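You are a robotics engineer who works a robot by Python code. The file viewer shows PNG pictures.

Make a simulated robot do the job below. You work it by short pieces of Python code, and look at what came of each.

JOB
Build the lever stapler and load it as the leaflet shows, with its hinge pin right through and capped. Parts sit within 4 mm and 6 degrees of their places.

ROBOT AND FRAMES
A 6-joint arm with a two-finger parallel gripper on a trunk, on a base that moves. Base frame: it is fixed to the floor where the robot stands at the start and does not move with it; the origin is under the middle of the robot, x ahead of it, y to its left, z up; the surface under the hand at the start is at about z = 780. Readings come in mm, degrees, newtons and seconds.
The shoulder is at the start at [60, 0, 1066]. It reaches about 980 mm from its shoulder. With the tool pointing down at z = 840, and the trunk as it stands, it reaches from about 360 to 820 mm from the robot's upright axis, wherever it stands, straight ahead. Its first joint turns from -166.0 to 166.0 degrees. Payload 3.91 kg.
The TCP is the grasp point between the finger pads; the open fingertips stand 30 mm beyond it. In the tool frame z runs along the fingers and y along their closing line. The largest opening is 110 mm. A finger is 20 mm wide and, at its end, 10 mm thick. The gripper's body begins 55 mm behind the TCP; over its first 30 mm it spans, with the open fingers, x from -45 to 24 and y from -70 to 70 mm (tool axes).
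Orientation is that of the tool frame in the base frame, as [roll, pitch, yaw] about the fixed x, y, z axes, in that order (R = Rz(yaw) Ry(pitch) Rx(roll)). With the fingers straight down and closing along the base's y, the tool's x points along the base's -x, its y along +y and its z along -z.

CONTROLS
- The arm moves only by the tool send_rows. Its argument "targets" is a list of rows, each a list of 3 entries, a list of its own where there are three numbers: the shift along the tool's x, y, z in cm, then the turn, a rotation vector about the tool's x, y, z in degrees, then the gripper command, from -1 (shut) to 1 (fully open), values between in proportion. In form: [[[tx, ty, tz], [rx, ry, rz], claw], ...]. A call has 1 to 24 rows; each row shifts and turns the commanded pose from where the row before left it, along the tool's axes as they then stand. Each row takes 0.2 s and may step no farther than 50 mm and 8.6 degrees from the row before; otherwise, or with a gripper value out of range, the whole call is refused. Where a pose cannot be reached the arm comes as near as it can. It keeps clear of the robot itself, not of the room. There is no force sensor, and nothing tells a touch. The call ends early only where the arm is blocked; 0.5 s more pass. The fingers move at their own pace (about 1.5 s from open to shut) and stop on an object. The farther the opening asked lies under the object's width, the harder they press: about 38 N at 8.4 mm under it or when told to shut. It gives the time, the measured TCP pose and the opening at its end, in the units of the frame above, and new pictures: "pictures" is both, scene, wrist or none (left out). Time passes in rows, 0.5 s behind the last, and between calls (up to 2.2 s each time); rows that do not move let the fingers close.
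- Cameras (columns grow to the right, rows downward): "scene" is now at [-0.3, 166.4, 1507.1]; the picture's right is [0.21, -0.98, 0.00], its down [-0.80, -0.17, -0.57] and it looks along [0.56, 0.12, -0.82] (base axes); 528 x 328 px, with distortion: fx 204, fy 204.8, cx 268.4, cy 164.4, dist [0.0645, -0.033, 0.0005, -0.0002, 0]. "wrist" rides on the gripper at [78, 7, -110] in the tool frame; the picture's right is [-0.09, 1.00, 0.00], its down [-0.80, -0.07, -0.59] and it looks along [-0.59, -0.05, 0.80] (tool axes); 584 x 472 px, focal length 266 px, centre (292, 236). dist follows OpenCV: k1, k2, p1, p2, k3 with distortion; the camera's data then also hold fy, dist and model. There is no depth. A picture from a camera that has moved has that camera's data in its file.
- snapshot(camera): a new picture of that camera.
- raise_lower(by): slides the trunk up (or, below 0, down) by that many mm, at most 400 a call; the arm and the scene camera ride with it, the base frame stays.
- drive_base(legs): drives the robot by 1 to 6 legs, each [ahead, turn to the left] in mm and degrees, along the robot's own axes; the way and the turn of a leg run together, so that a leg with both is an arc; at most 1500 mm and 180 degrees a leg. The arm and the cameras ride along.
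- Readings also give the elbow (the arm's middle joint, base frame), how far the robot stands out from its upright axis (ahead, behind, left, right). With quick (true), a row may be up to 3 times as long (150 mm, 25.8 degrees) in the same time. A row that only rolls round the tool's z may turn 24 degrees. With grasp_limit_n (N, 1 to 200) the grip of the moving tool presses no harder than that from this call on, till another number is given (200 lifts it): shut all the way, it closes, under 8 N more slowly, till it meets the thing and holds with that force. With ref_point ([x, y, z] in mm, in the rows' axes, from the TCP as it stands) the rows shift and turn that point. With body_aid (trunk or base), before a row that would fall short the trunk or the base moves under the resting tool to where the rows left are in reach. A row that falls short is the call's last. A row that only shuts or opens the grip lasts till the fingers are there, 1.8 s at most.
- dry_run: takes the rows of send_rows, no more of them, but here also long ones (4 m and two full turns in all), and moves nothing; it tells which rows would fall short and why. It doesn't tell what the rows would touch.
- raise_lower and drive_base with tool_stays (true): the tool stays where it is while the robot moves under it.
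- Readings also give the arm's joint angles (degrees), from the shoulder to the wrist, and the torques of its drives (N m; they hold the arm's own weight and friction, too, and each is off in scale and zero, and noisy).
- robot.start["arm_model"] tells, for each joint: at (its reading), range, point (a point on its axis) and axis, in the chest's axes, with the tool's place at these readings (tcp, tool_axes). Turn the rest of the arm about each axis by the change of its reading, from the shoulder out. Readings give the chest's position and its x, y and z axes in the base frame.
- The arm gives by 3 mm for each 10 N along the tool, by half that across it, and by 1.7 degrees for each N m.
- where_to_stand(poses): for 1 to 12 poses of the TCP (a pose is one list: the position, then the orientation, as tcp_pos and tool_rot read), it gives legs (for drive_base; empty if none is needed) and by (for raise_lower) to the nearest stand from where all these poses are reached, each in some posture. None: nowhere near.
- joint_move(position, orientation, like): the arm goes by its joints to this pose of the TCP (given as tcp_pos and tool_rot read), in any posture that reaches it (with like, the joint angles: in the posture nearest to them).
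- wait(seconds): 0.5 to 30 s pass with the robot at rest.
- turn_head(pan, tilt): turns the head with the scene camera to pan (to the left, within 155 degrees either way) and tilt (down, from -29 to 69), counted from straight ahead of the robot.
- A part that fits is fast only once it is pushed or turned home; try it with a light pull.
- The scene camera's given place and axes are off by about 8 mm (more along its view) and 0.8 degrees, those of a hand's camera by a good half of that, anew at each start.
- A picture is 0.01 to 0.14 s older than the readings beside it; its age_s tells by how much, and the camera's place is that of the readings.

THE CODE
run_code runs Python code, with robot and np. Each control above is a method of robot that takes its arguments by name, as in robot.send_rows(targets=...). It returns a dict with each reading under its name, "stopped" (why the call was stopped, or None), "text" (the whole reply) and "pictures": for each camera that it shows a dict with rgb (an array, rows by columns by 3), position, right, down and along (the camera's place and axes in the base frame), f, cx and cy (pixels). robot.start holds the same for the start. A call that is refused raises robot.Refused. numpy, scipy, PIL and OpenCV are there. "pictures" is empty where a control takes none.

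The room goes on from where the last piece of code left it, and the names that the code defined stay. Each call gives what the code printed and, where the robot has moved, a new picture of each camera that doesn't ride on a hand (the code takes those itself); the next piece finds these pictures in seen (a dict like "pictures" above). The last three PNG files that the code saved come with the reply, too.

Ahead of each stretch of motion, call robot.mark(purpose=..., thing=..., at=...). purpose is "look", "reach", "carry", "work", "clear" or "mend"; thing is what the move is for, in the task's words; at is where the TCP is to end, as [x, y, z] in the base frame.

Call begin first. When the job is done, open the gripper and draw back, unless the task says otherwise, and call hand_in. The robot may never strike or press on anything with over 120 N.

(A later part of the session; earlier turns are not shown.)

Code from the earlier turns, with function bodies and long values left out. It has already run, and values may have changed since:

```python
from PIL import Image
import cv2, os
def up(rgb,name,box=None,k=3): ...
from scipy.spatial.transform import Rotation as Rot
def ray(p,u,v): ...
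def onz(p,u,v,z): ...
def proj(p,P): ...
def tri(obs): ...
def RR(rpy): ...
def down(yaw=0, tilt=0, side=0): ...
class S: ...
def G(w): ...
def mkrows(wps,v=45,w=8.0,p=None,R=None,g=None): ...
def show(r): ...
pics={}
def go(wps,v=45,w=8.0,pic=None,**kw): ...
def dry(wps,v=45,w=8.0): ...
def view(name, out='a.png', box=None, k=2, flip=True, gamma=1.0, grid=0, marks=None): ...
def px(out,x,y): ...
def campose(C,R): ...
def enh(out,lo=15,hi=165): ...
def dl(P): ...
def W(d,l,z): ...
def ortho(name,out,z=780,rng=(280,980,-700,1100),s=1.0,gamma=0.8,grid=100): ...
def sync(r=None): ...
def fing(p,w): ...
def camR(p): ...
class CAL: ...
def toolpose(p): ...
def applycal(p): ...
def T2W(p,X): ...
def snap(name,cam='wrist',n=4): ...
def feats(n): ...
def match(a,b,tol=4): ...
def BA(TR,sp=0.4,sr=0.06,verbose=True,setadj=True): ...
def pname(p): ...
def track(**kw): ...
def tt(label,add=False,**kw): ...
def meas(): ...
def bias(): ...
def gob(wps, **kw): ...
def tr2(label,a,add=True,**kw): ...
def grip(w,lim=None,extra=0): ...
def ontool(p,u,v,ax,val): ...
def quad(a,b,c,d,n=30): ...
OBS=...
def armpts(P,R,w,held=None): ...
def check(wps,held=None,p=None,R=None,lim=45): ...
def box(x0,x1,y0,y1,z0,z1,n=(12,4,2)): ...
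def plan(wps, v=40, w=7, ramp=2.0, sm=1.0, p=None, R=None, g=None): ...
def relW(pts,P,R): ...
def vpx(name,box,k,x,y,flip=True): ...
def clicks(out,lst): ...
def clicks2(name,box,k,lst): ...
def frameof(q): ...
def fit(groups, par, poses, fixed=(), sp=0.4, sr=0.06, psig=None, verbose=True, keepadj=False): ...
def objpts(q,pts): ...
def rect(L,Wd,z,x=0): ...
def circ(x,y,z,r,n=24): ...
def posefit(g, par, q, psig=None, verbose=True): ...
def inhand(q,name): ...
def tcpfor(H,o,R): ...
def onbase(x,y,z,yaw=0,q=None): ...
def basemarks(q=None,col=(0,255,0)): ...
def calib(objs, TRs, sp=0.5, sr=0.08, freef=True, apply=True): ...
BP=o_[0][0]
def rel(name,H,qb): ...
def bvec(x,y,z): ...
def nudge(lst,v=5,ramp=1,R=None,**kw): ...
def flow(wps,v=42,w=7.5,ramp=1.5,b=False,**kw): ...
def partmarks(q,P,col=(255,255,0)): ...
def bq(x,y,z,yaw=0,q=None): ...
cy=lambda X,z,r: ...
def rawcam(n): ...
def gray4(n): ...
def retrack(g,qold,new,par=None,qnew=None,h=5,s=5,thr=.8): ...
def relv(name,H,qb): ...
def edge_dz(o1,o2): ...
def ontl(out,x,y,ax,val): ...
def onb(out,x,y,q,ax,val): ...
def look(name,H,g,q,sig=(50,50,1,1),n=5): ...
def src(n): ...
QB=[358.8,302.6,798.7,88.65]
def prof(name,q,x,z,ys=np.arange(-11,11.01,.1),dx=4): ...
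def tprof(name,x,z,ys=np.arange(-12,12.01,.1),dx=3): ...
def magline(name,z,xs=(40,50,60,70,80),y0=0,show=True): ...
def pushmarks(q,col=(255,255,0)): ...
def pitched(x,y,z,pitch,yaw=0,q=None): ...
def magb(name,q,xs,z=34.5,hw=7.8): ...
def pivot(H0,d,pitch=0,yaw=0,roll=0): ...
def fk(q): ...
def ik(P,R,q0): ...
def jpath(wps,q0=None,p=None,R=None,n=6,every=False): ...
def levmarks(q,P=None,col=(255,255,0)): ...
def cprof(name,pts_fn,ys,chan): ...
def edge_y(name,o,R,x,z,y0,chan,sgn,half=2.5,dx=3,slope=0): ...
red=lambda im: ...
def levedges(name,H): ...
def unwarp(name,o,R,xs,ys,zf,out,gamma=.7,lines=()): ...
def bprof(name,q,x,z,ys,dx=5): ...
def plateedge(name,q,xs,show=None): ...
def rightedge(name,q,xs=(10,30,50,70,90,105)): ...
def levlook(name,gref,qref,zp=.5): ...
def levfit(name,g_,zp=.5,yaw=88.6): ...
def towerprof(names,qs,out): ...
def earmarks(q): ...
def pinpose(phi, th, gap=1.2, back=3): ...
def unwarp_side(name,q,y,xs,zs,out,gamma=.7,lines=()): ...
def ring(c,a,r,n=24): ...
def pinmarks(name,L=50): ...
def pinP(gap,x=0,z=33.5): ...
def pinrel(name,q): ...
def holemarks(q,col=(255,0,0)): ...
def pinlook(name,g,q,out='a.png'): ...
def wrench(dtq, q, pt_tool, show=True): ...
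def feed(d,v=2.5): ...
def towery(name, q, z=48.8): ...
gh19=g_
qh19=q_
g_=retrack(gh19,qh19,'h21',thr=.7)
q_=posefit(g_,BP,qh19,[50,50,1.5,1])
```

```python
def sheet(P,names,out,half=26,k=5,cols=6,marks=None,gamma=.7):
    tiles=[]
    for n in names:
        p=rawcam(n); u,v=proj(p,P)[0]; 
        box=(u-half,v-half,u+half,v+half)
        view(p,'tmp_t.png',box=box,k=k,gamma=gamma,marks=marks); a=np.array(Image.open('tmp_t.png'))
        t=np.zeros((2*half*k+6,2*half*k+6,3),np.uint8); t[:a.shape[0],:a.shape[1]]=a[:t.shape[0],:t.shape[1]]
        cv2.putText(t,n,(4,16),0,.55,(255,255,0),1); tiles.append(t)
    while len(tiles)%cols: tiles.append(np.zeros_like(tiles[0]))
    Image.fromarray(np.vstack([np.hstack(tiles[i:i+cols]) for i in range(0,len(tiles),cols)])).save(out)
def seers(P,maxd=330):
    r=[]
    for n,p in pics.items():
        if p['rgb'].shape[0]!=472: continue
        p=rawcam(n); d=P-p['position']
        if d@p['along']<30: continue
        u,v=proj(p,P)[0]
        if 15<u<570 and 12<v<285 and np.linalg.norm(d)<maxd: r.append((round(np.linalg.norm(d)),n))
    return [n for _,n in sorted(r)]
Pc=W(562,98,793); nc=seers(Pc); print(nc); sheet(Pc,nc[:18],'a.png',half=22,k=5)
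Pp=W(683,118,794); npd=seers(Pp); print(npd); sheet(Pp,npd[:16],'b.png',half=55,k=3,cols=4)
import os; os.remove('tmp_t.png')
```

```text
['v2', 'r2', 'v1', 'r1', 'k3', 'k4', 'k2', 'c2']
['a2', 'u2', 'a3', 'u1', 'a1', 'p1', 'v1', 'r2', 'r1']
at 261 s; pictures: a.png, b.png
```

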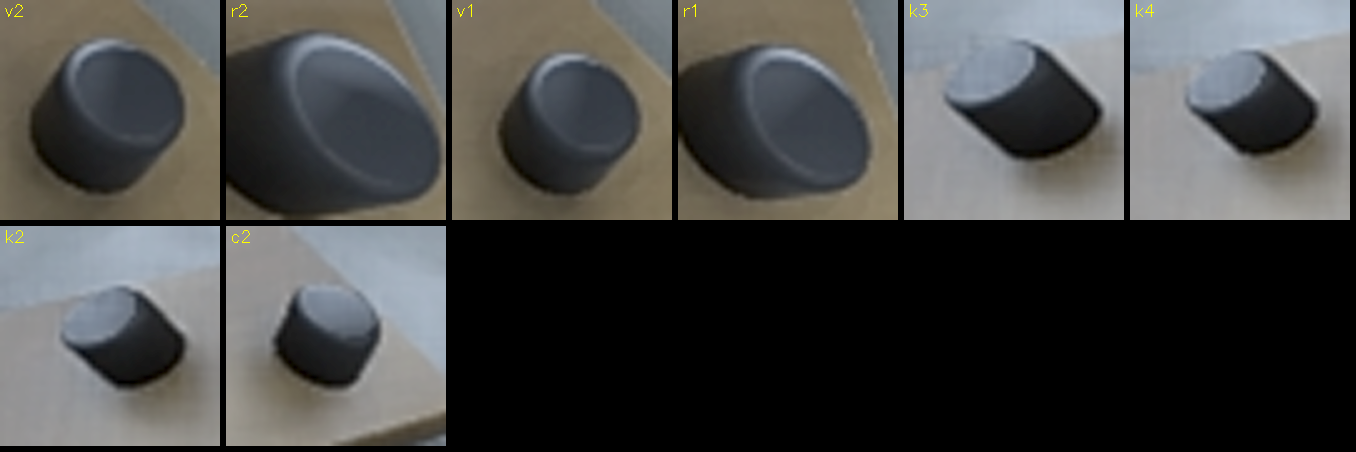

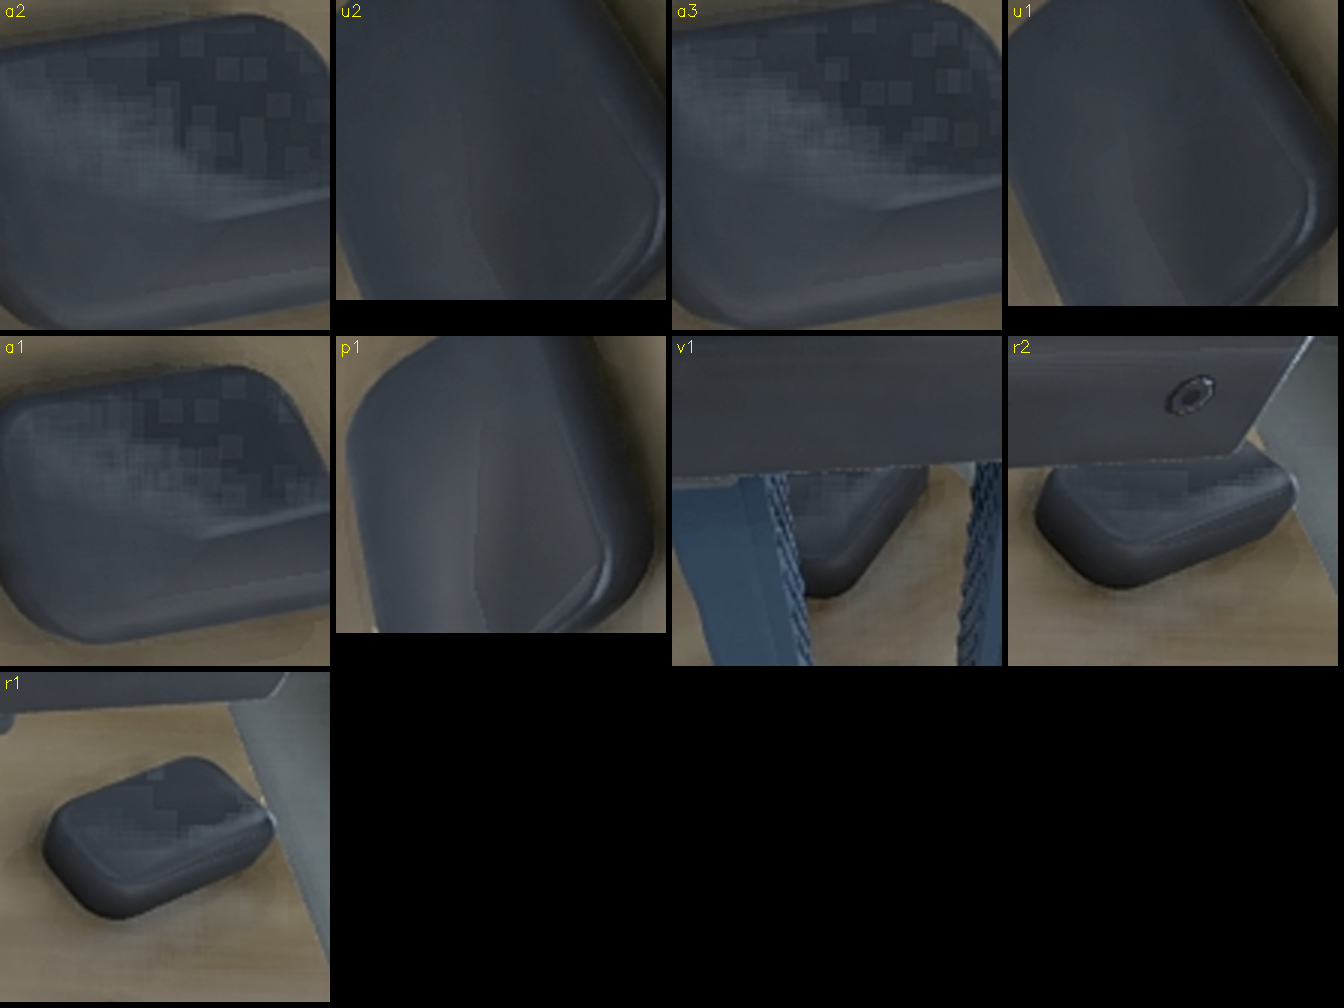

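```python
from scipy.optimize import least_squares
from scipy.spatial import ConvexHull
def contour(name,P,half,mode='br',thr=None,up=4):
    p=rawcam(name); u,v=proj(p,P)[0]; H,Wd=p['rgb'].shape[:2]
    u0,v0,u1,v1=max(int(u-half),0),max(int(v-half),0),min(int(u+half),Wd),min(int(v+half),H)
    c=cv2.resize(p['rgb'][v0:v1,u0:u1].astype(np.float32),None,fx=up,fy=up,interpolation=cv2.INTER_CUBIC)
    f=c[...,0]-c[...,2] if mode=='br' else c[...,0]
    if thr is None:
        g=np.clip(f+100,0,255).astype(np.uint8); thr=cv2.threshold(g,0,1,cv2.THRESH_OTSU)[0]-100
    m=(f<thr).astype(np.uint8); m=cv2.morphologyEx(m,cv2.MORPH_OPEN,np.ones((5,5),np.uint8))
    n,lab=cv2.connectedComponents(m); l=lab[int((v-v0)*up),int((u-u0)*up)]
    cs=max(cv2.findContours((lab==l).astype(np.uint8),cv2.RETR_EXTERNAL,cv2.CHAIN_APPROX_NONE)[0],key=len)[:,0].astype(float)
    ok=(cs[:,0]>2)&(cs[:,1]>2)&(cs[:,0]<m.shape[1]-3)&(cs[:,1]<m.shape[0]-3)
    cs=cs[ok][::3]; return np.c_[(cs[:,0]+.5)/up-.5+u0,(cs[:,1]+.5)/up-.5+v0]
def hulld(uv,c):
    e=ConvexHull(uv).equations; return (c@e[:,:2].T+e[:,2]).max(1)
def hulll(p,P):
    uv=proj(p,P); h=ConvexHull(uv).vertices; return uv[np.r_[h,h[0]]]
def capmodel(r,h,f=1.5):
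    pts=circ(0,0,0,r,48)
    for a in np.radians([0,30,60,90]): pts+=circ(0,0,h-f+f*np.sin(a),r-f+f*np.cos(a),48)
    return np.array(pts)
names=['v2','r2','v1','r1']
C={n:contour(n,Pc,32,mode='r') for n in names}
C={n:contour(n,Pc,32,mode='br') for n in names}
cams={n:rawcam(n) for n in names}
def res(x):
    P=W(x[0],x[1],x[2])+capmodel(x[3],x[4]); r=[]
    for i,n in enumerate(names):
        r+=list(hulld(proj(cams[n],P+x[5+3*i:8+3*i]),C[n])/np.sqrt(len(C[n])/12)/.3); r+=list(x[5+3*i:8+3*i]/.8)
    return r+[(x[2]-787)/1.0]
s=least_squares(res,[562,98,787,8,12]+[0]*12,loss='soft_l1'); print(np.round(s.x,2))
mk=[]
tiles=[]
for i,n in enumerate(names):
    P=W(*s.x[:3])+capmodel(*s.x[3:5])+s.x[5+3*i:8+3*i]; u,v=proj(cams[n],Pc)[0]
    view(cams[n],'a.png',box=(u-32,v-32,u+32,v+32),k=5,gamma=.7,marks=[(hulll(cams[n],P),(0,255,0),'l'),(C[n],(255,0,0),'l')]); a=np.array(Image.open('a.png')); tiles.append(cv2.resize(a,(320,320)))
Image.fromarray(np.hstack(tiles)).save('a.png')
```

```text
[560.5  99.6 786.6   7.1  12.8   0.9  -0.3   0.3  -0.2   0.6  -0.6   0.   -1.3  -0.   -0.5   0.5  -0. ]
at 261 s; pictures: a.png
```

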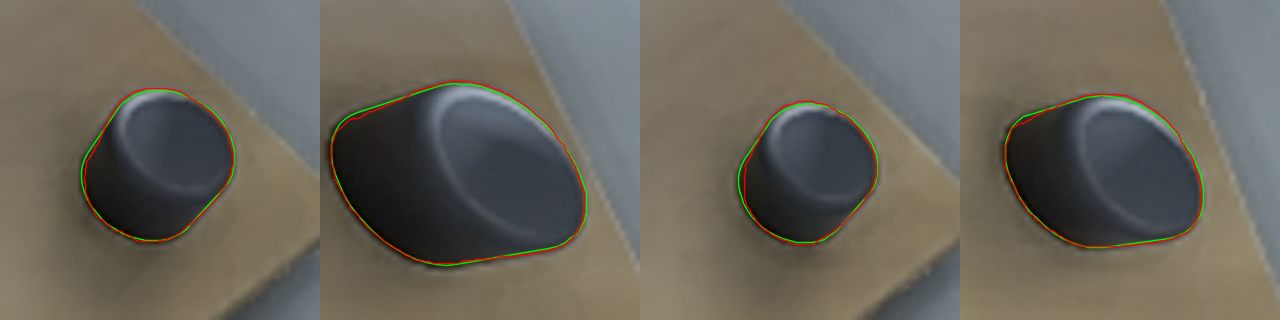

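```python
XC=s.x[:5].copy()
def rrect(a,b,r,z,n=8):
    P=[]
    for k,(sx,sy) in enumerate([(1,1),(-1,1),(-1,-1),(1,-1)]):
        for t in np.linspace(0,np.pi/2,n)+k*np.pi/2: P.append([sx*(a-r)+r*np.cos(t),sy*(b-r)+r*np.sin(t),z])
    return P
def padmodel(a,b,r,h,f):
    pts=rrect(a,b,r,0)
    for t in np.radians([0,30,60,90]): e=f*(1-np.cos(t)); pts+=rrect(a-e,b-e,r-e,h-f+f*np.sin(t))
    return np.array(pts)
names=['a2','u2','a3','u1','a1','p1','r1']
cams={n:rawcam(n) for n in names}
CP={}
for n in names:
    half={'r1':50,'a1':78}.get(n,100); CP[n]=contour(n,Pp,half,thr=-2 )
tiles=[]
for n in names:
    u,v=proj(cams[n],Pp)[0]; view(cams[n],'a.png',box=(u-100,v-100,u+100,v+100),k=2,gamma=.7,marks=[(CP[n],(255,0,0),'l')]); a=np.array(Image.open('a.png')); t=np.zeros((402,402,3),np.uint8); t[:a.shape[0],:a.shape[1]]=a; tiles.append(t)
tiles.append(tiles[0]*0)
Image.fromarray(np.vstack([np.hstack(tiles[:4]),np.hstack(tiles[4:])])).save('a.png')
```

```text
at 261 s; pictures: a.png
```

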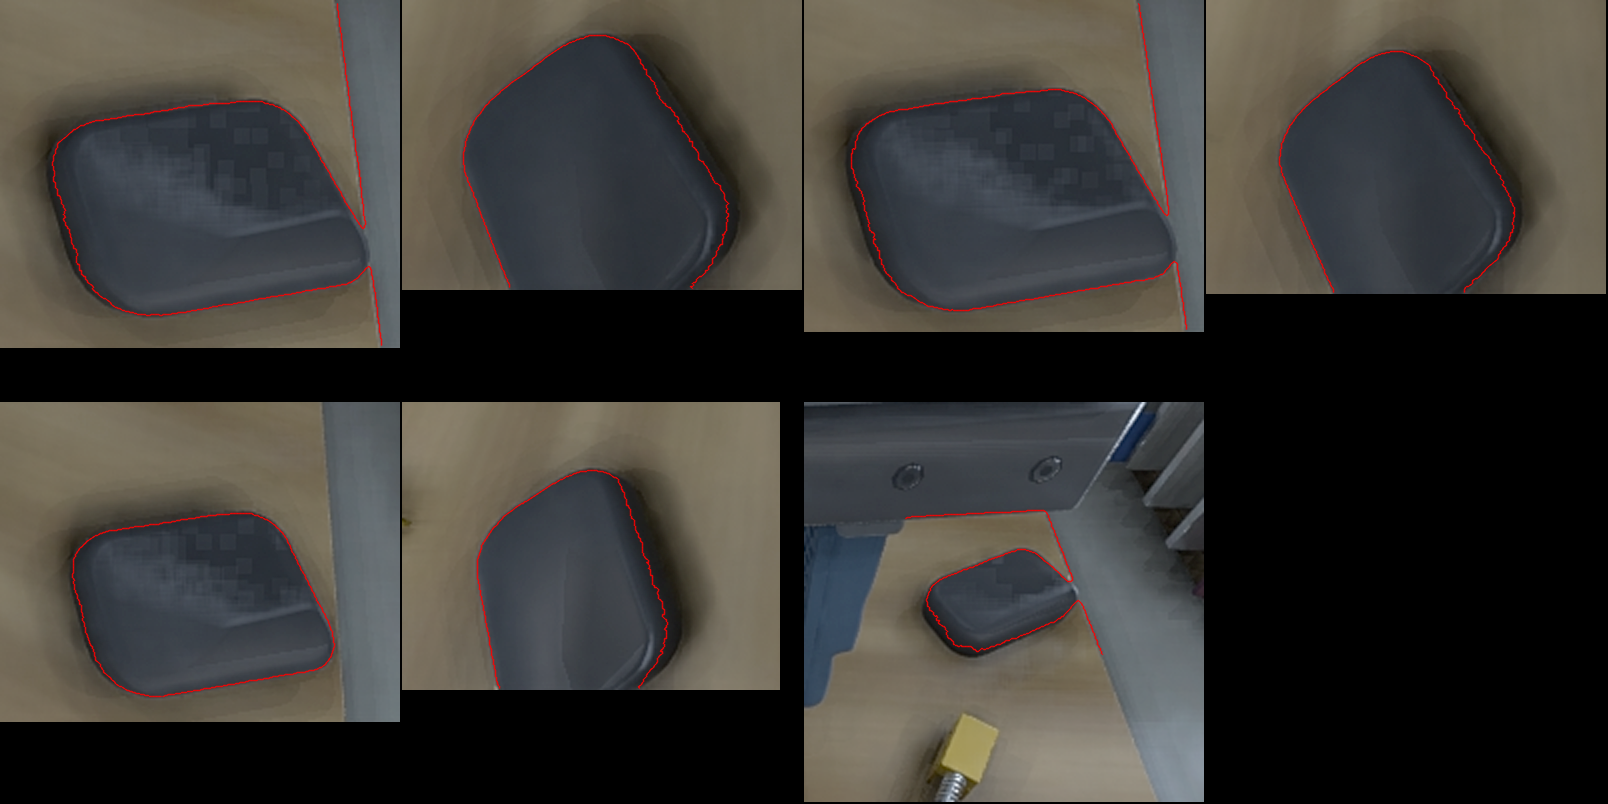

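```python
from scipy.ndimage import map_coordinates, gaussian_filter
def edgepts(p,P,rng=4,step=3,ch=0,sign=1,ming=2.0,vmax=285):
    h=hulll(p,P); seg=np.diff(h,axis=0); L=np.r_[0,np.cumsum(np.linalg.norm(seg,axis=1))]; out=[]
    im=gaussian_filter(p['rgb'][...,ch].astype(float),.6); cen=h.mean(0)
    for t in np.arange(0,L[-1],step):
        i=np.searchsorted(L,t,'right')-1; d=seg[i]/np.linalg.norm(seg[i]); c=h[i]+d*(t-L[i]); n=np.array([d[1],-d[0]]); n*=np.sign(n@(c-cen))
        ts=np.arange(-rng,rng+.01,.1); q=c+ts[:,None]*n
        if q.min()<1 or q[:,0].max()>582 or q[:,1].max()>vmax: continue
        g=sign*np.gradient(map_coordinates(im,[q[:,1],q[:,0]],order=3),.1); j=g.argmax()
        if 1<j<len(ts)-2 and g[j]>ming: out.append(q[j])
    return np.array(out)
names=['a2','u2','u1','a1','p1','r1']
def padP(x): return objpts(x[:4],padmodel(*x[4:9]))
def res(x):
    P=padP(x); r=[]
    for i,n in enumerate(names):
        r+=list(hulld(proj(cams[n],P+x[9+3*i:12+3*i]),CP[n])/np.sqrt(len(CP[n])/20)/.3); r+=list(x[9+3*i:12+3*i]/.8)
    return r+[(x[2]-786.6)/.7]
x=np.r_[683,118,786.6,-60,26,18,8,14,3,[0]*18]
for n in names: CP[n]=CP[n][np.abs(hulld(proj(cams[n],padP(x)),CP[n]))<14]
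x=least_squares(res,x,loss='cauchy',f_scale=2).x; print(np.round(x[:9],2))
for rng in (5,3,2):
    for i,n in enumerate(names): CP[n]=edgepts(cams[n],padP(x)+x[9+3*i:12+3*i],rng)
    x=least_squares(res,x,loss='cauchy').x; print(np.round(x[:9],2))
print(np.round(x[9:],1)); XPAD=x.copy()
tiles=[]
for i,n in enumerate(names):
    u,v=proj(cams[n],Pp)[0]; view(cams[n],'a.png',box=(u-100,v-100,u+100,v+100),k=2,gamma=.7,marks=[(hulll(cams[n],padP(x)+x[9+3*i:12+3*i]),(0,255,0),'l')]); a=np.array(Image.open('a.png')); t=np.zeros((402,402,3),np.uint8); t[:a.shape[0],:a.shape[1]]=a; tiles.append(t)
Image.fromarray(np.vstack([np.hstack(tiles[:3]),np.hstack(tiles[3:])])).save('a.png')
# cap again, by edges
cn=['v2','r2','v1','r1','k3','k2']; cc={n:rawcam(n) for n in cn}
def capmodel(r,h,f=1.3,fb=.5):
    pts=circ(0,0,0,r-fb,48)+circ(0,0,fb,r,48)
    for a in np.radians([0,30,60,90]): pts+=circ(0,0,h-f+f*np.sin(a),r-f+f*np.cos(a),48)
    return np.array(pts)
def resc(x):
    P=W(x[0],x[1],x[2])+capmodel(x[3],x[4]); r=[]
    for i,n in enumerate(cn):
        r+=list(hulld(proj(cc[n],P+x[5+3*i:8+3*i]),C[n])/np.sqrt(len(C[n])/12)/.3); r+=list(x[5+3*i:8+3*i]/.8)
    return r+[(x[2]-787)/1.0]
y=np.r_[XC,[0]*18]
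for rng in (3,2,1.5):
    for i,n in enumerate(cn): C[n]=edgepts(cc[n],W(*y[:3])+capmodel(*y[3:5])+y[5+3*i:8+3*i],rng,step=1.5)
    y=least_squares(resc,y,loss='cauchy').x; print(np.round(y[:5],2))
print(np.round(y[5:],1)); XC=y[:5].copy()
```

```text
[682.1 120.6 794.2 -61.8  29.2  17.2   9.9   6.5  -0.2]
[682.4 120.5 788.1 -61.6  29.4  17.3  10.5  12.1  -0.4]
[682.8 120.2 786.9 -61.5  29.   17.1  10.   14.1  -0.6]
[682.8 120.2 787.  -61.5  29.1  17.1  10.1  13.9  -0.6]
[-0.2 -0.9 -0.4  0.4  1.5  0.7 -0.8  1.7  0.6 -0.4  0.   0.1  0.2  0.1  0.1  1.2 -0.5 -2.1]
[559.7  99.7 786.8   7.3  12.9]
[559.8  99.6 786.6   7.3  12.8]
[559.8  99.6 786.7   7.3  12.8]
[ 1.3  0.3  0.1 -0.2  1.6 -0.4  0.4 -0.5  0.  -0.1  1.2 -0.2  0.  -1.   1.  -1.  -0.2 -0.2]
at 261 s; pictures: a.png
```

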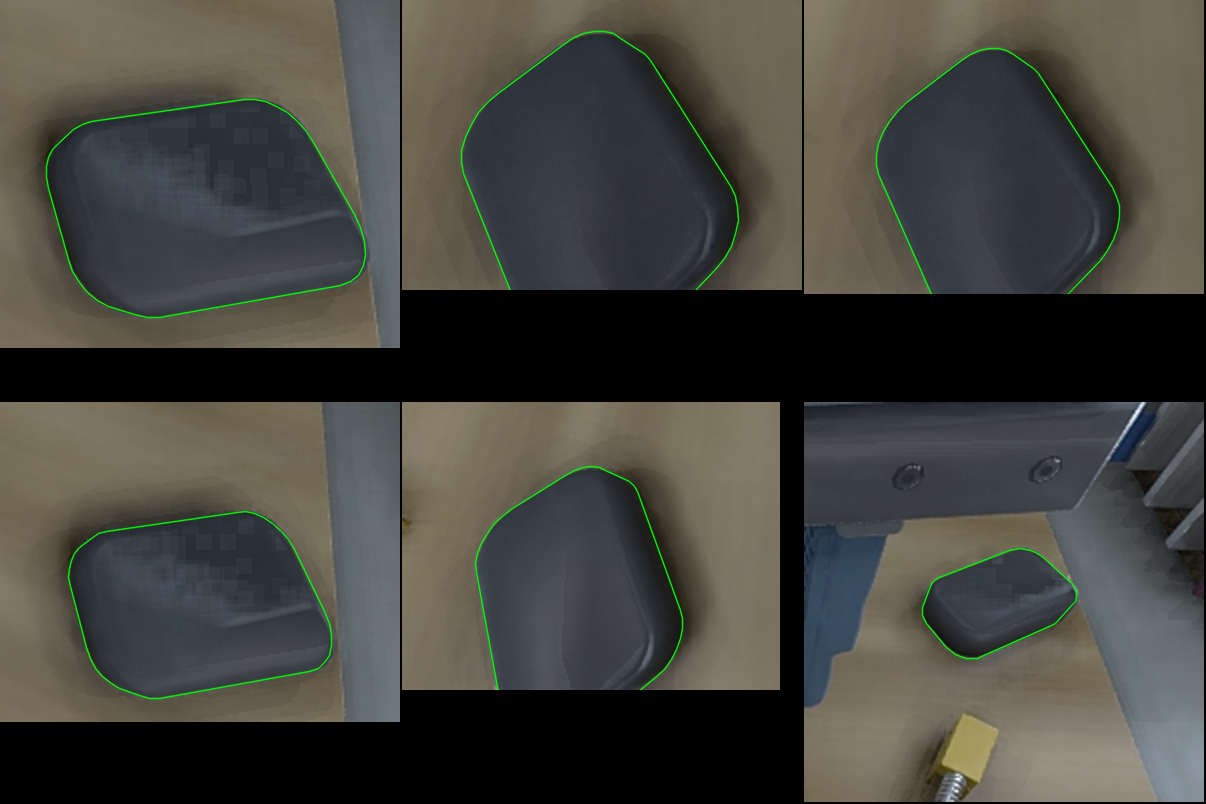

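```python
sc=snap('s6','scene',n=8)
print(np.round(dl(sc['position'])),np.round(dl(sc['along']),2))
view('s6','a.png',k=3,flip=False,marks=[(objpts(QB,[[0,-26,33.5]]),(255,0,0))])
Xc=W(*XC[:3])
def cappose(yaw,th=32,gap=3.0,fwd=3.5):
    R=down(yaw,-th); corner=Xc+[0,0,gap]+fwd*Rot.from_euler('z',yaw,degrees=True).apply([1,0,0])
    return corner-R.apply([-9.3,0,29.4]),R
for yaw in (60,85,108,135):
    P,R=cappose(yaw); print('yaw',yaw,np.round(dl(P),1),'cap in tool',np.round(R.inv().apply(Xc-P),1),np.round(R.inv().apply(Xc+[0,0,12.8]-P),1),'cam',np.round(dl(P+R.apply([83.6,4.2,-111.8]))))
    Rf=down(17.5,58); Hc=R.inv().apply(Xc-P); Pf=objpts(QB,[0,21,33.5])-Rf.apply(Hc)
    wps=[(S.p+W(15,0,25),None),(W(480,220,900),down((198+yaw)/2,0)),(P+[0,0,50],R),(P,R),(P+[0,0,50],R),(W(420,200,900),down((yaw+17.5)/2,10)),(Pf+W(-35,-10,25),Rf),(Pf,Rf)]
    jpath(wps); check(wps)
print(np.round(dl(Pf)),np.round(dl(Pf+Rf.apply([83.6,4.2,-111.8]))))
print(S.last['text'])
```

```text
[  95. -245. 1564.] [ 0.5 -0.  -0.8]
yaw 60 [568.3 107.  819.5] cap in tool [-7.9 -0.  33.8] [-1.1 -0.  22.9] cam [557. 102. 959.]
[33, 49, 0, 102, 30, 52, -151] 0.0
[36, 36, 0, 120, 0, 25, -61] 0.0
[52, 52, 0, 98, -5, 62, -5] 0.0
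[52, 57, 0, 96, -5, 58, -4] 0.0
[52, 52, 0, 98, -5, 62, -5] 0.0
[28, 31, 0, 134, -40, 9, 76] 0.0
[-17, 52, 0, 120, -72, 60, 171] 0.0
[-12, 56, 0, 117, -78, 59, 172] 0.0
clear: {} L 357 571
yaw 85 [564.4 109.8 819.5] cap in tool [-7.9 -0.  33.8] [-1.1 -0.  22.9] cam [556. 101. 959.]
[33, 49, 0, 102, 30, 52, -151] 0.0
[36, 36, 0, 120, 0, 25, -74] 0.0
[47, 50, 0, 102, -17, 58, -15] 0.0
[47, 56, 0, 100, -18, 54, -14] 0.0
[47, 50, 0, 102, -17, 58, -15] 0.0
[29, 31, 0, 135, -35, 7, 58] 0.0
[-17, 52, 0, 120, -72, 60, 171] 0.0
[-12, 56, 0, 117, -78, 59, 172] 0.0
clear: {} L 349 555
yaw 108 [560.  110.8 819.5] cap in tool [-7.9  0.  33.8] [-1.1  0.  22.9] cam [556.  99. 959.]
[33, 49, 0, 102, 30, 52, -151] 0.0
[36, 36, 0, 120, 0, 25, -85] 0.0
[43, 48, 0, 107, -30, 52, -23] 0.0
[43, 54, 0, 105, -32, 48, -20] 0.0
[43, 48, 0, 107, -30, 52, -23] 0.0
[30, 30, 0, 135, -21, 5, 32] 0.0
[-17, 52, 0, 120, -72, 60, 171] 0.0
[-12, 56, 0, 117, -78, 59, 172] 0.0
clear: {('cam', 'leaf2'): (40, np.float64(5.4))} L 342 541
yaw 135 [554.9 109.7 819.5] cap in tool [-7.9 -0.  33.8] [-1.1 -0.  22.9] cam [556.  97. 959.]
[33, 49, 0, 102, 30, 52, -151] 0.0
[36, 36, 0, 120, 0, 25, -99] 0.0
[39, 45, 0, 117, -49, 42, -27] 0.0
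[39, 52, 0, 114, -53, 39, -21] 0.0
[39, 45, 0, 117, -49, 42, -27] 0.0
[32, 30, 0, 135, 9, 5, -13] 0.0
[-17, 52, 0, 120, 108, -60, -9] 0.0
[-12, 56, 0, 117, 102, -59, -8] 0.0
clear: {('cam', 'leaf2'): (33, np.float64(5.5))} L 335 541
[305. 304. 843.] [166. 312. 832.]
t: 261.3
tcp_pos: [283.3, 414.0, 849.1]
tool_rot: [-179.7, 29.9, 17.9]
gripper_width: 14.7
joint angles: [32.3, 51.4, 0.0, 103.3, 32.4, 48.8, -153.1]
joint torques: [-0.38, -24.3, 0.5, -4.8, 0.31, 0.79, 0.04]
elbow: [320.5, 261.7, 1346.2]
joints allow a turn about the tool's z of: [320.0, -20.0]
trunk travel left (down, up): [-551.0, 59.0]
robot x, y, heading: [225.5, -113.0, 103.5]
stands out: [563.0, 260.0, 263.0, 349.0]
chest position: [226.1, -114.1, 1124.4]
chest axes: [[-0.2371, 0.9715, -0.0003], [-0.9715, -0.2371, 0.0002], [0.0001, 0.0003, 1.0]]
head pan, tilt: [-85.0, 57.9]
at 261 s; pictures: a.png
```

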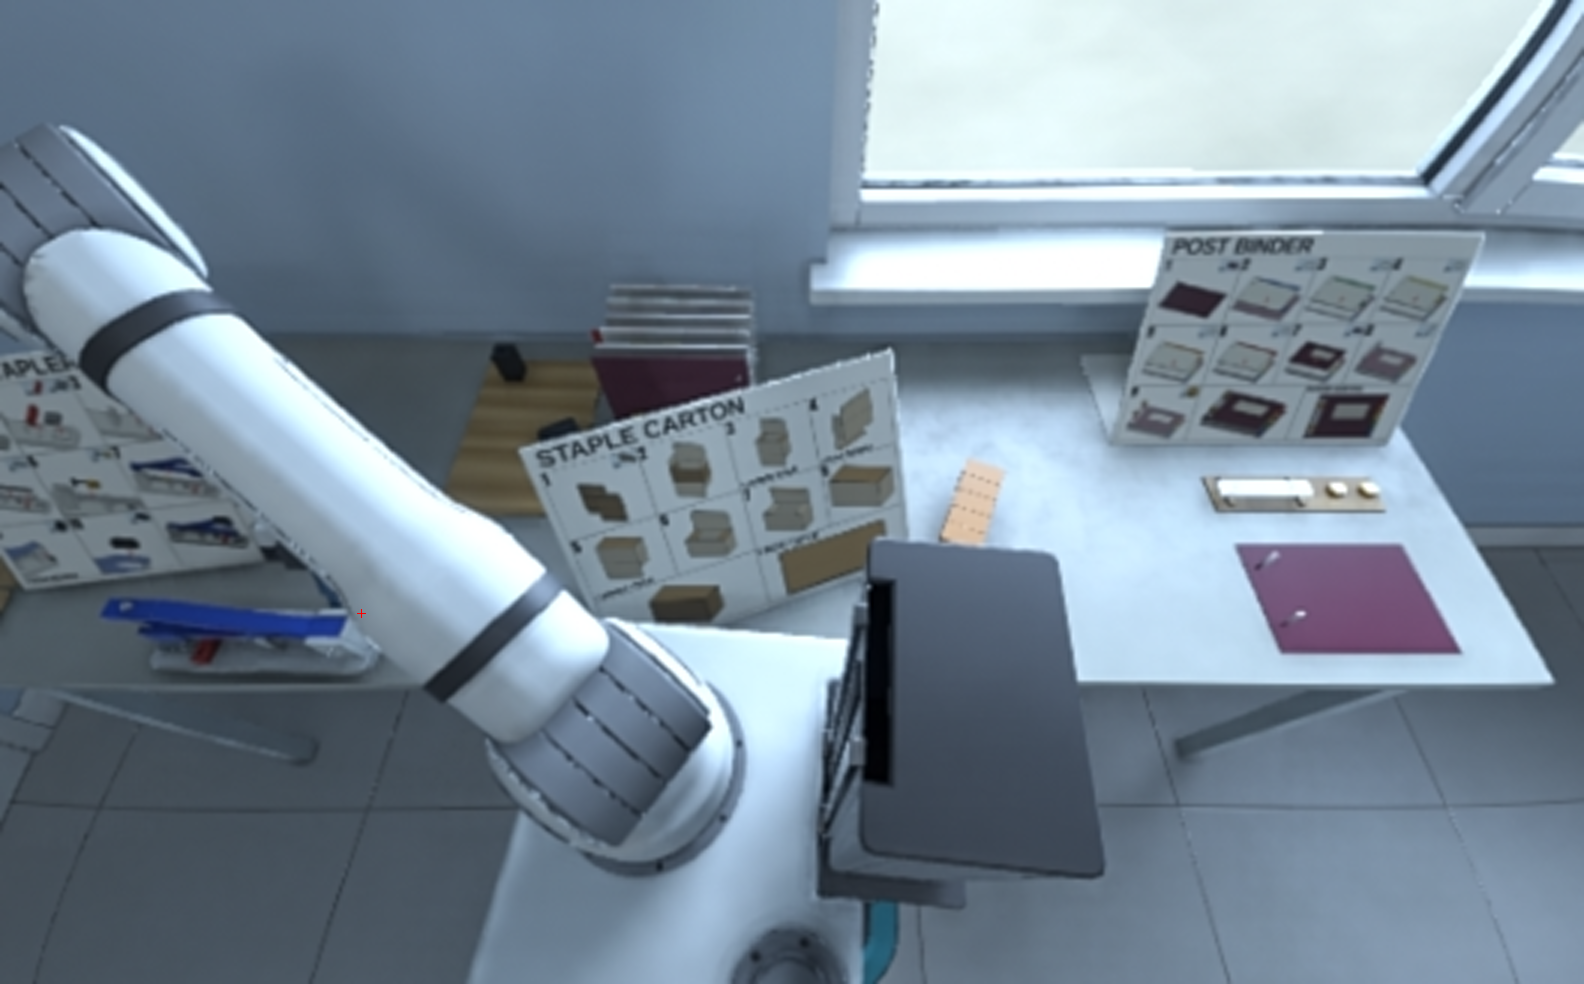

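```python
print(BP); 
for n in ['UND','AX','Xp']: print(n,globals().get(n))
view('h21','a.png',box=(200,100,400,290),k=5,gamma=.8)
view('h3','b.png',box=(200,100,400,290),k=5,gamma=.8)
view('h5','c.png',box=(200,100,400,290),k=5,gamma=.8)
print([ (j['range']) for j in robot.start['arm_model']['joints']] if 'joints' in robot.start['arm_model'] else robot.start['arm_model'])
```

```text
{'xf': 19.55, 'xb': -19.61, 'xi': -15.32, 'to': 21.04, 'ti': 13.31, 'th': 48.79, 'hz': 33.52, 'px0': 79.29, 'px1': 92.88, 'pi': 8.94, 'po': 13.72, 'ph': 33.58, 'sx': 135.34, 'sz': 13.91, 'gx': 166.83, 'gy': 21.61, 'gz': 8.97, 'fx0': 192.26, 'fx1': 228.67, 'fy': 19.75, 'fz': 3.08}
UND [-13.   -0.1  28.1]
AX [-0.9  0.   0.5]
Xp [694.3 468.9 852.5]
{'at': [3.53, 11.48, 0.0, 114.24, 0.0, 54.28, -3.53], 'range': [[-164.0, 164.0], [-84.0, 118.0], [0.0, 0.0], [2.0, 147.0], [-164.0, 164.0], [-115.0, 115.0], [-172.0, 172.0]], 'point': [[59.9, 0.0, -159.8], [59.9, 0.0, 0.2], [83.7, -1.5, 117.8], [176.3, -7.2, 384.6], [294.3, -14.5, 346.2], [498.2, -27.1, 199.3], [498.2, -27.1, 129.3]], 'axis': [[0.0001, 0.0, -1.0], [0.0616, 0.9981, 0.0], [0.0, 0.0, 0.0], [0.0616, 0.9981, 0.0], [0.8104, -0.05, -0.5838], [0.0615, 0.9981, 0.0], [0.0001, 0.0, -1.0]], 'slides': [False, False, False, False, False, False, False], 'tcp': [498.2, -27.1, -5.7], 'tool_axes': [[-1.0, 0.0, -0.0001], [0.0, 1.0, 0.0], [0.0001, 0.0, -1.0]]}
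at 261 s; pictures: a.png, b.png, c.png
```

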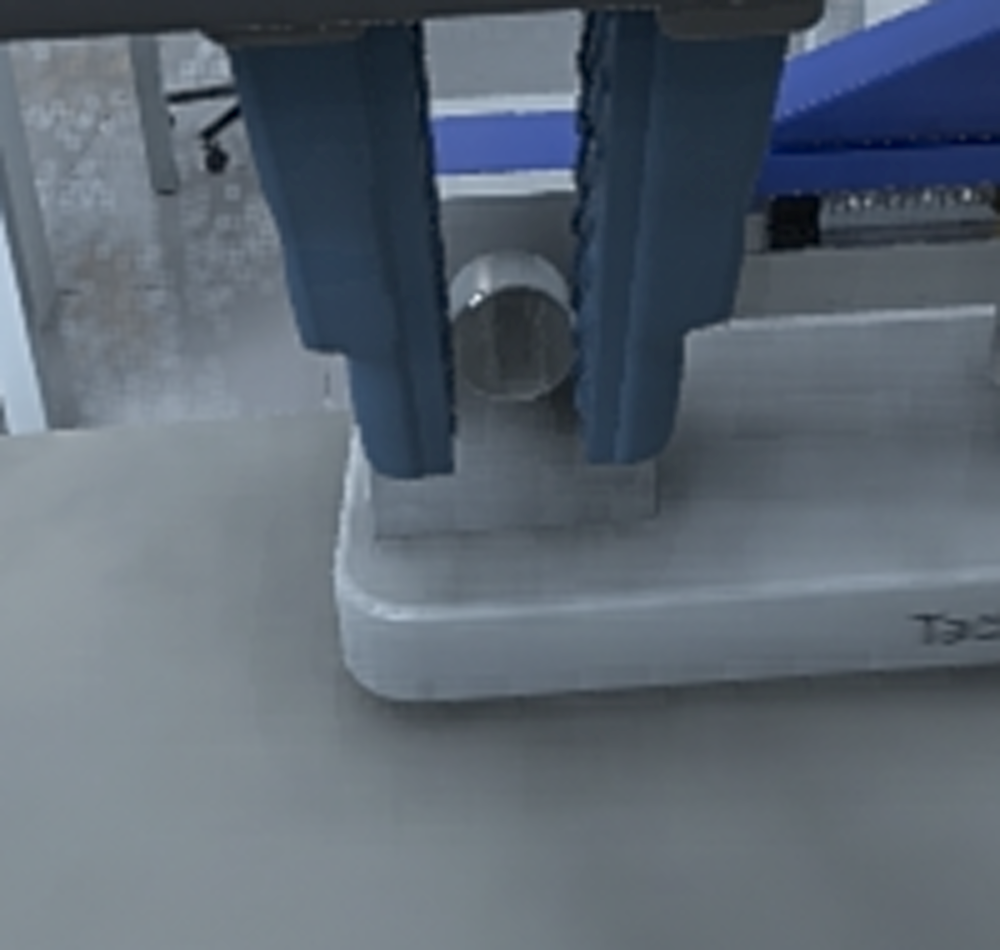

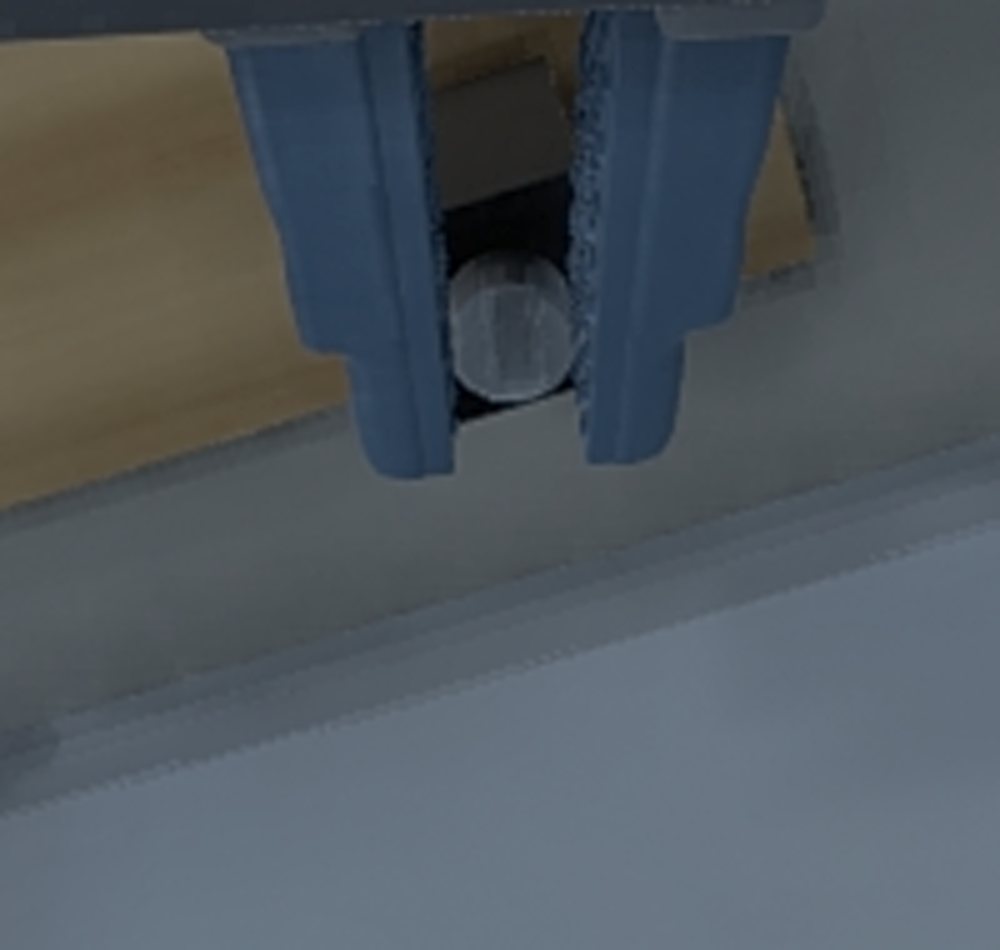

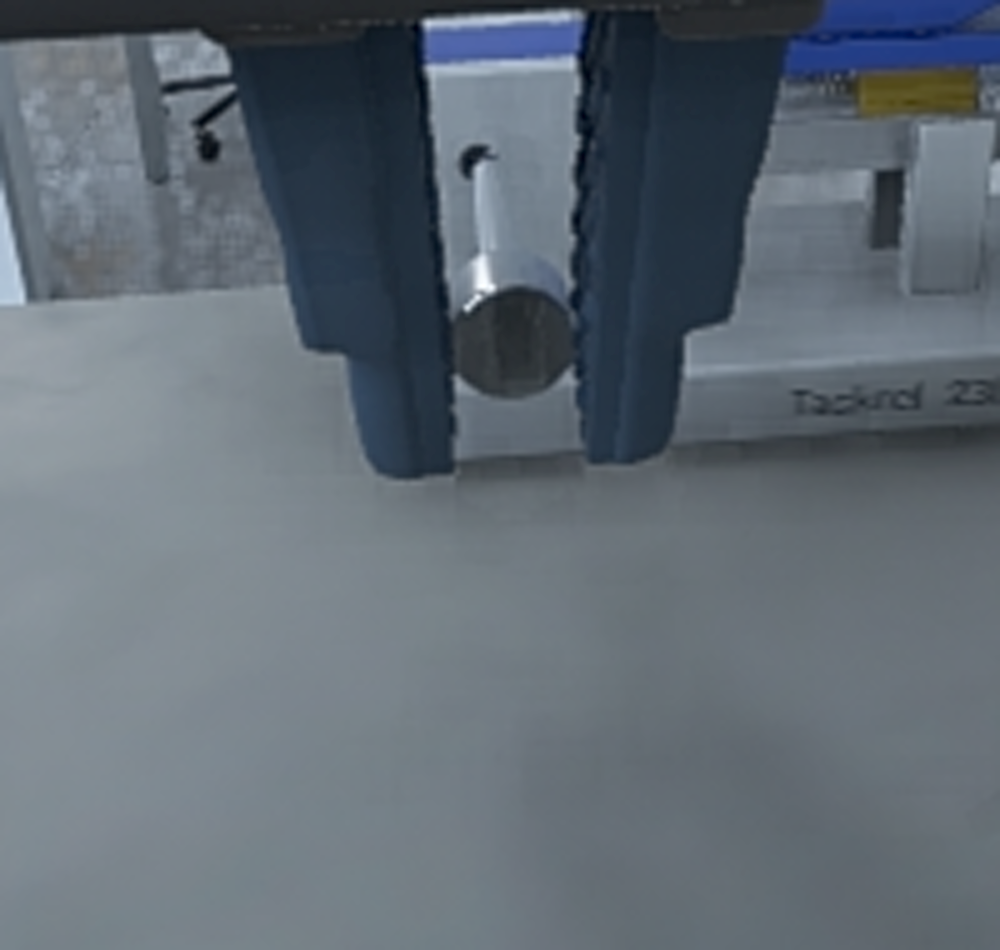

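```python
def cappose(yaw,th=25,gap=3.0,fwd=3.5):
    R=down(yaw,th); corner=Xc+[0,0,gap]-fwd*Rot.from_euler('z',yaw,degrees=True).apply([1,0,0])
    return corner-R.apply([9.3,0,29.4]),R
for yaw in (198,208):
    th=25
    P,R=cappose(yaw,th); print('yaw',yaw,np.round(dl(P),1),'cap in tool',np.round(R.inv().apply(Xc-P),1),np.round(R.inv().apply(Xc+[0,0,12.8]-P),1),'cam',np.round(dl(P+R.apply([83.6,4.2,-111.8]))))
    Rf=down(197.5,th-90); Hc=R.inv().apply(Xc-P); Pf=objpts(QB,[0,21,33.5])-Rf.apply(Hc)
    wps=[(S.p+W(15,0,20),None),(W(500,200,885),down((198+yaw)/2,th)),(P+[0,0,30],R),(P,R),(P+[0,0,40],R),(W(470,215,905),down(198,-5)),(W(340,265,905),down(197.5,-45)),(Pf+W(-30,0,15),Rf),(Pf,Rf)]
    jpath(wps); check(wps,lim=70)
print(np.round(dl(Pf)),np.round(dl(Pf+Rf.apply([83.6,4.2,-111.8]))))
dry(wps)
```

```text
yaw 198 [567.3  99.5 820.3] cap in tool [ 7.4  0.  33.6] [ 2.  0. 22.] cam [690.  93. 886.]
[33, 50, 0, 102, 30, 51, -152] 0.0
[46, 45, 0, 107, 21, 50, -157] 0.0
[60, 50, 0, 105, 14, 49, -166] 0.0
[60, 53, 0, 104, 15, 46, -167] 0.0
[60, 48, 0, 106, 14, 50, -165] 0.0
[33, 34, 0, 123, -12, 20, -117] 0.0
[-3, 40, 0, 129, -80, 46, -15] 0.0
[-18, 58, 0, 115, -73, 67, -7] 0.0
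[-14, 60, 0, 115, -78, 66, -5] 0.0
clear: {('fore', 'rack'): (2, np.float64(4.0)), ('wrist', 'rack'): (6, np.float64(4.0)), ('cam', 'leaf1'): (60, np.float64(0.0)), ('cam', 'rack'): (20, np.float64(5.0)), ('body', 'rack'): (37, np.float64(5.0))} L 387 542
yaw 208 [567.2 100.8 820.3] cap in tool [ 7.4  0.  33.6] [ 2.  0. 22.] cam [689. 116. 886.]
[33, 50, 0, 102, 30, 51, -152] 0.0
[46, 45, 0, 106, 18, 51, -159] 0.0
[58, 50, 0, 104, 10, 50, -170] 0.0
[58, 54, 0, 103, 10, 48, -171] 0.0
[58, 49, 0, 104, 9, 51, -170] 0.0
[33, 34, 0, 123, -12, 20, -117] 0.0
[-3, 40, 0, 129, -80, 46, -15] 0.0
[-18, 58, 0, 115, -73, 67, -7] 0.0
[-14, 60, 0, 115, -78, 66, -5] 0.0
clear: {('fore', 'rack'): (16, np.float64(4.0)), ('wrist', 'rack'): (20, np.float64(3.9)), ('cam', 'leaf1'): (60, np.float64(0.0)), ('cam', 'rack'): (41, np.float64(5.0)), ('body', 'rack'): (29, np.float64(5.0))} L 387 542
[304. 304. 840.] [238. 302. 963.]
every row is in reach
at 261 s; pictures: scene
```

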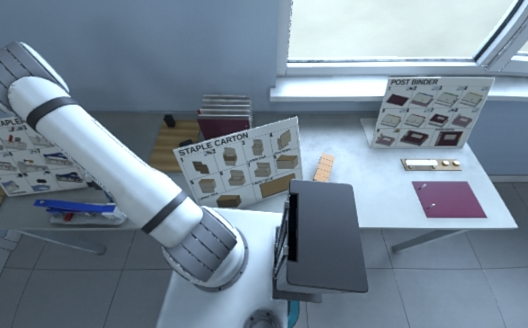

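```python
for yaw,th in ((205,20),(208,17),(210,15),(205,15)):
    P,R=cappose(yaw,th); print('yaw',yaw,th)
    Rf=down(197.5,th-90); Hc=R.inv().apply(Xc-P); O=objpts(QB,[0,21,33.5]); Pf=O-Rf.apply(Hc)
    wps=[(P+[0,0,30],R),(P,R)]
    jpath(wps); check(wps,lim=70)
    cam=frameof(QB)[1].inv().apply(Pf+Rf.apply([83.6,4.2,-111.8])-O); sl=(cam[2]-15.3)/(cam[1]+42.1); print('   cam',np.round(cam),'elev',np.degrees(np.arctan2(cam[2],cam[1])).round(),'head shows beyond',(7.3/sl).round(1))
r_=np.array([dl(p) for p in OBS['rack']]); print(r_.min(0),r_.max(0))
view('r1','a.png',k=2,marks=[(OBS['rack'][::7],(0,255,0))])
```

```text
yaw 205 20
[58, 48, 0, 108, 10, 43, -168] 0.0
[58, 52, 0, 107, 11, 41, -168] 0.0
clear: {('fore', 'rack'): (20, np.float64(2.0)), ('wrist', 'rack'): (24, np.float64(2.0)), ('cam', 'leaf1'): (60, np.float64(0.0)), ('cam', 'rack'): (34, np.float64(1.0)), ('body', 'rack'): (41, np.float64(1.0))} L 510 536
   cam [ -4. 110. 122.] elev 48.0 head shows beyond 10.5
yaw 208 17
[57, 47, 0, 110, 8, 40, -169] 0.0
[57, 50, 0, 109, 9, 37, -169] 0.0
clear: {('fore', 'rack'): (29, np.float64(2.0)), ('wrist', 'rack'): (33, np.float64(2.0)), ('cam', 'leaf1'): (60, np.float64(0.0)), ('cam', 'rack'): (38, np.float64(1.0)), ('body', 'rack'): (45, np.float64(1.0))} L 502 536
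   cam [ -4. 116. 116.] elev 45.0 head shows beyond 11.5
yaw 210 15
[56, 46, 0, 112, 7, 37, -169] 0.0
[56, 50, 0, 111, 8, 34, -170] 0.0
clear: {('fore', 'rack'): (35, np.float64(2.0)), ('wrist', 'rack'): (39, np.float64(2.0)), ('cam', 'leaf1'): (60, np.float64(0.0)), ('cam', 'rack'): (41, np.float64(1.0)), ('body', 'rack'): (48, np.float64(1.0))} L 496 536
   cam [ -4. 120. 112.] elev 43.0 head shows beyond 12.3
yaw 205 15
[57, 46, 0, 112, 9, 37, -166] 0.0
[57, 50, 0, 111, 10, 34, -167] 0.0
clear: {('fore', 'rack'): (32, np.float64(2.0)), ('wrist', 'rack'): (35, np.float64(2.0)), ('cam', 'leaf1'): (60, np.float64(0.0)), ('cam', 'rack'): (33, np.float64(1.0)), ('body', 'rack'): (52, np.float64(1.0))} L 494 536
   cam [ -4. 120. 112.] elev 43.0 head shows beyond 12.3
[ 668. -170.  782.] [900.  52. 978.]
at 261 s; pictures: a.png
```

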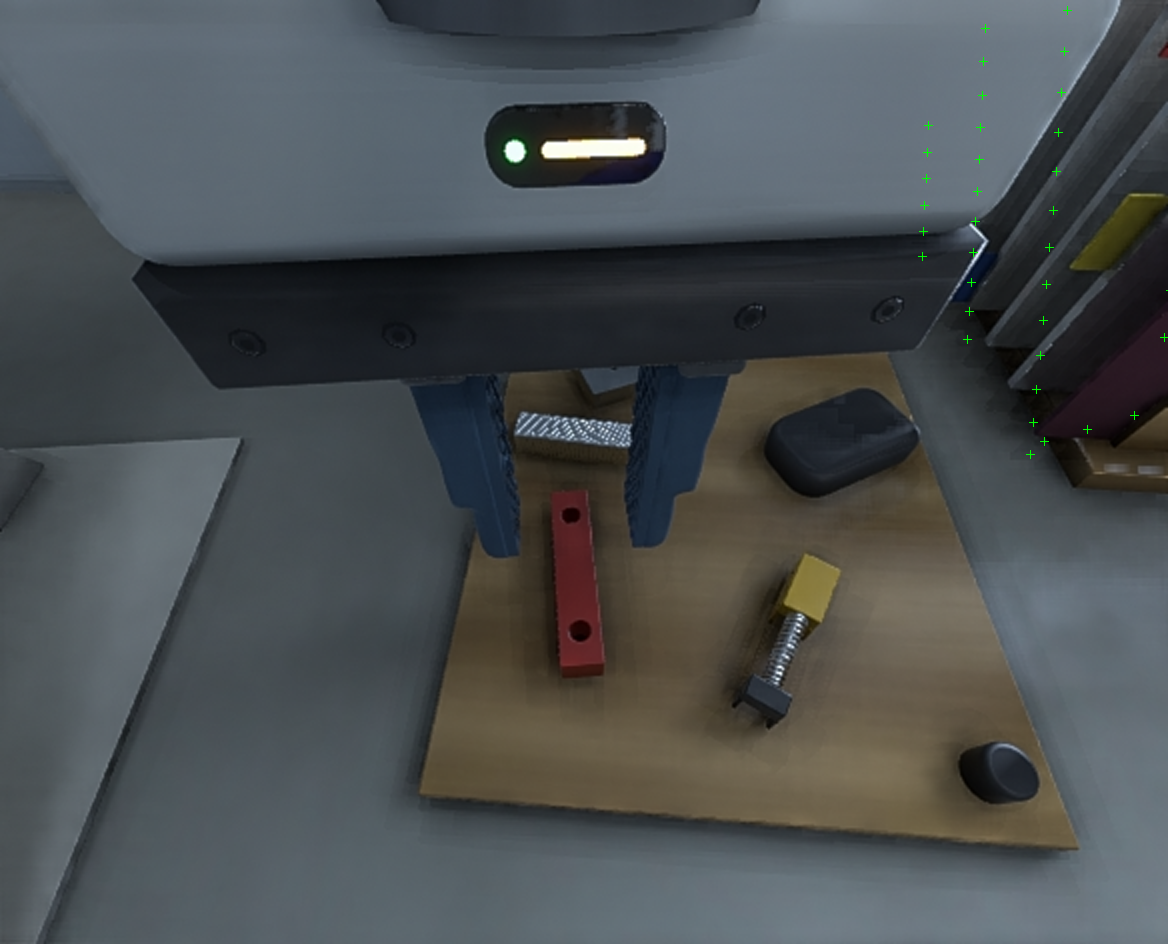

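```python
P1=S.p+W(22,-4,38)
robot.mark(purpose='clear',thing='hinge pin',at=[float(x) for x in P1])
grip(30)
flow([(S.p+W(6,0,8),None,None,12),(P1,None)],v=25,b=False)
snap('e1'); view('e1','a.png',box=(150,60,450,290),k=4,gamma=.8)
```

```text
t 262.1 tcp [283.3 414.2 850.3] rot [-179.7, 29.9, 17.9] w 30.5 stopped None
   err [2.9 1.1 1.9] [ 0.2  0.1 -0.2] q [32.3, 51.3, 0.0, 103.2, 32.3, 48.9, -153.1] tq [1.21, -22.28, 0.57, -5.07, -0.01, 0.46, -0.03]
rows 4 t 263.4 at [422.1 294.5 886. ] miss [ 0.5 -0.8 -0.4] None lag [ 0.5 -0.8 -0.4] w 30.5 
   q [34.4, 47.6, 0.0, 102.7, 29.4, 53.0, -151.3] tq [1.11, -21.88, 0.51, -5.66, -0.07, 0.51, -0.03]
at 263 s; pictures: scene, a.png
```

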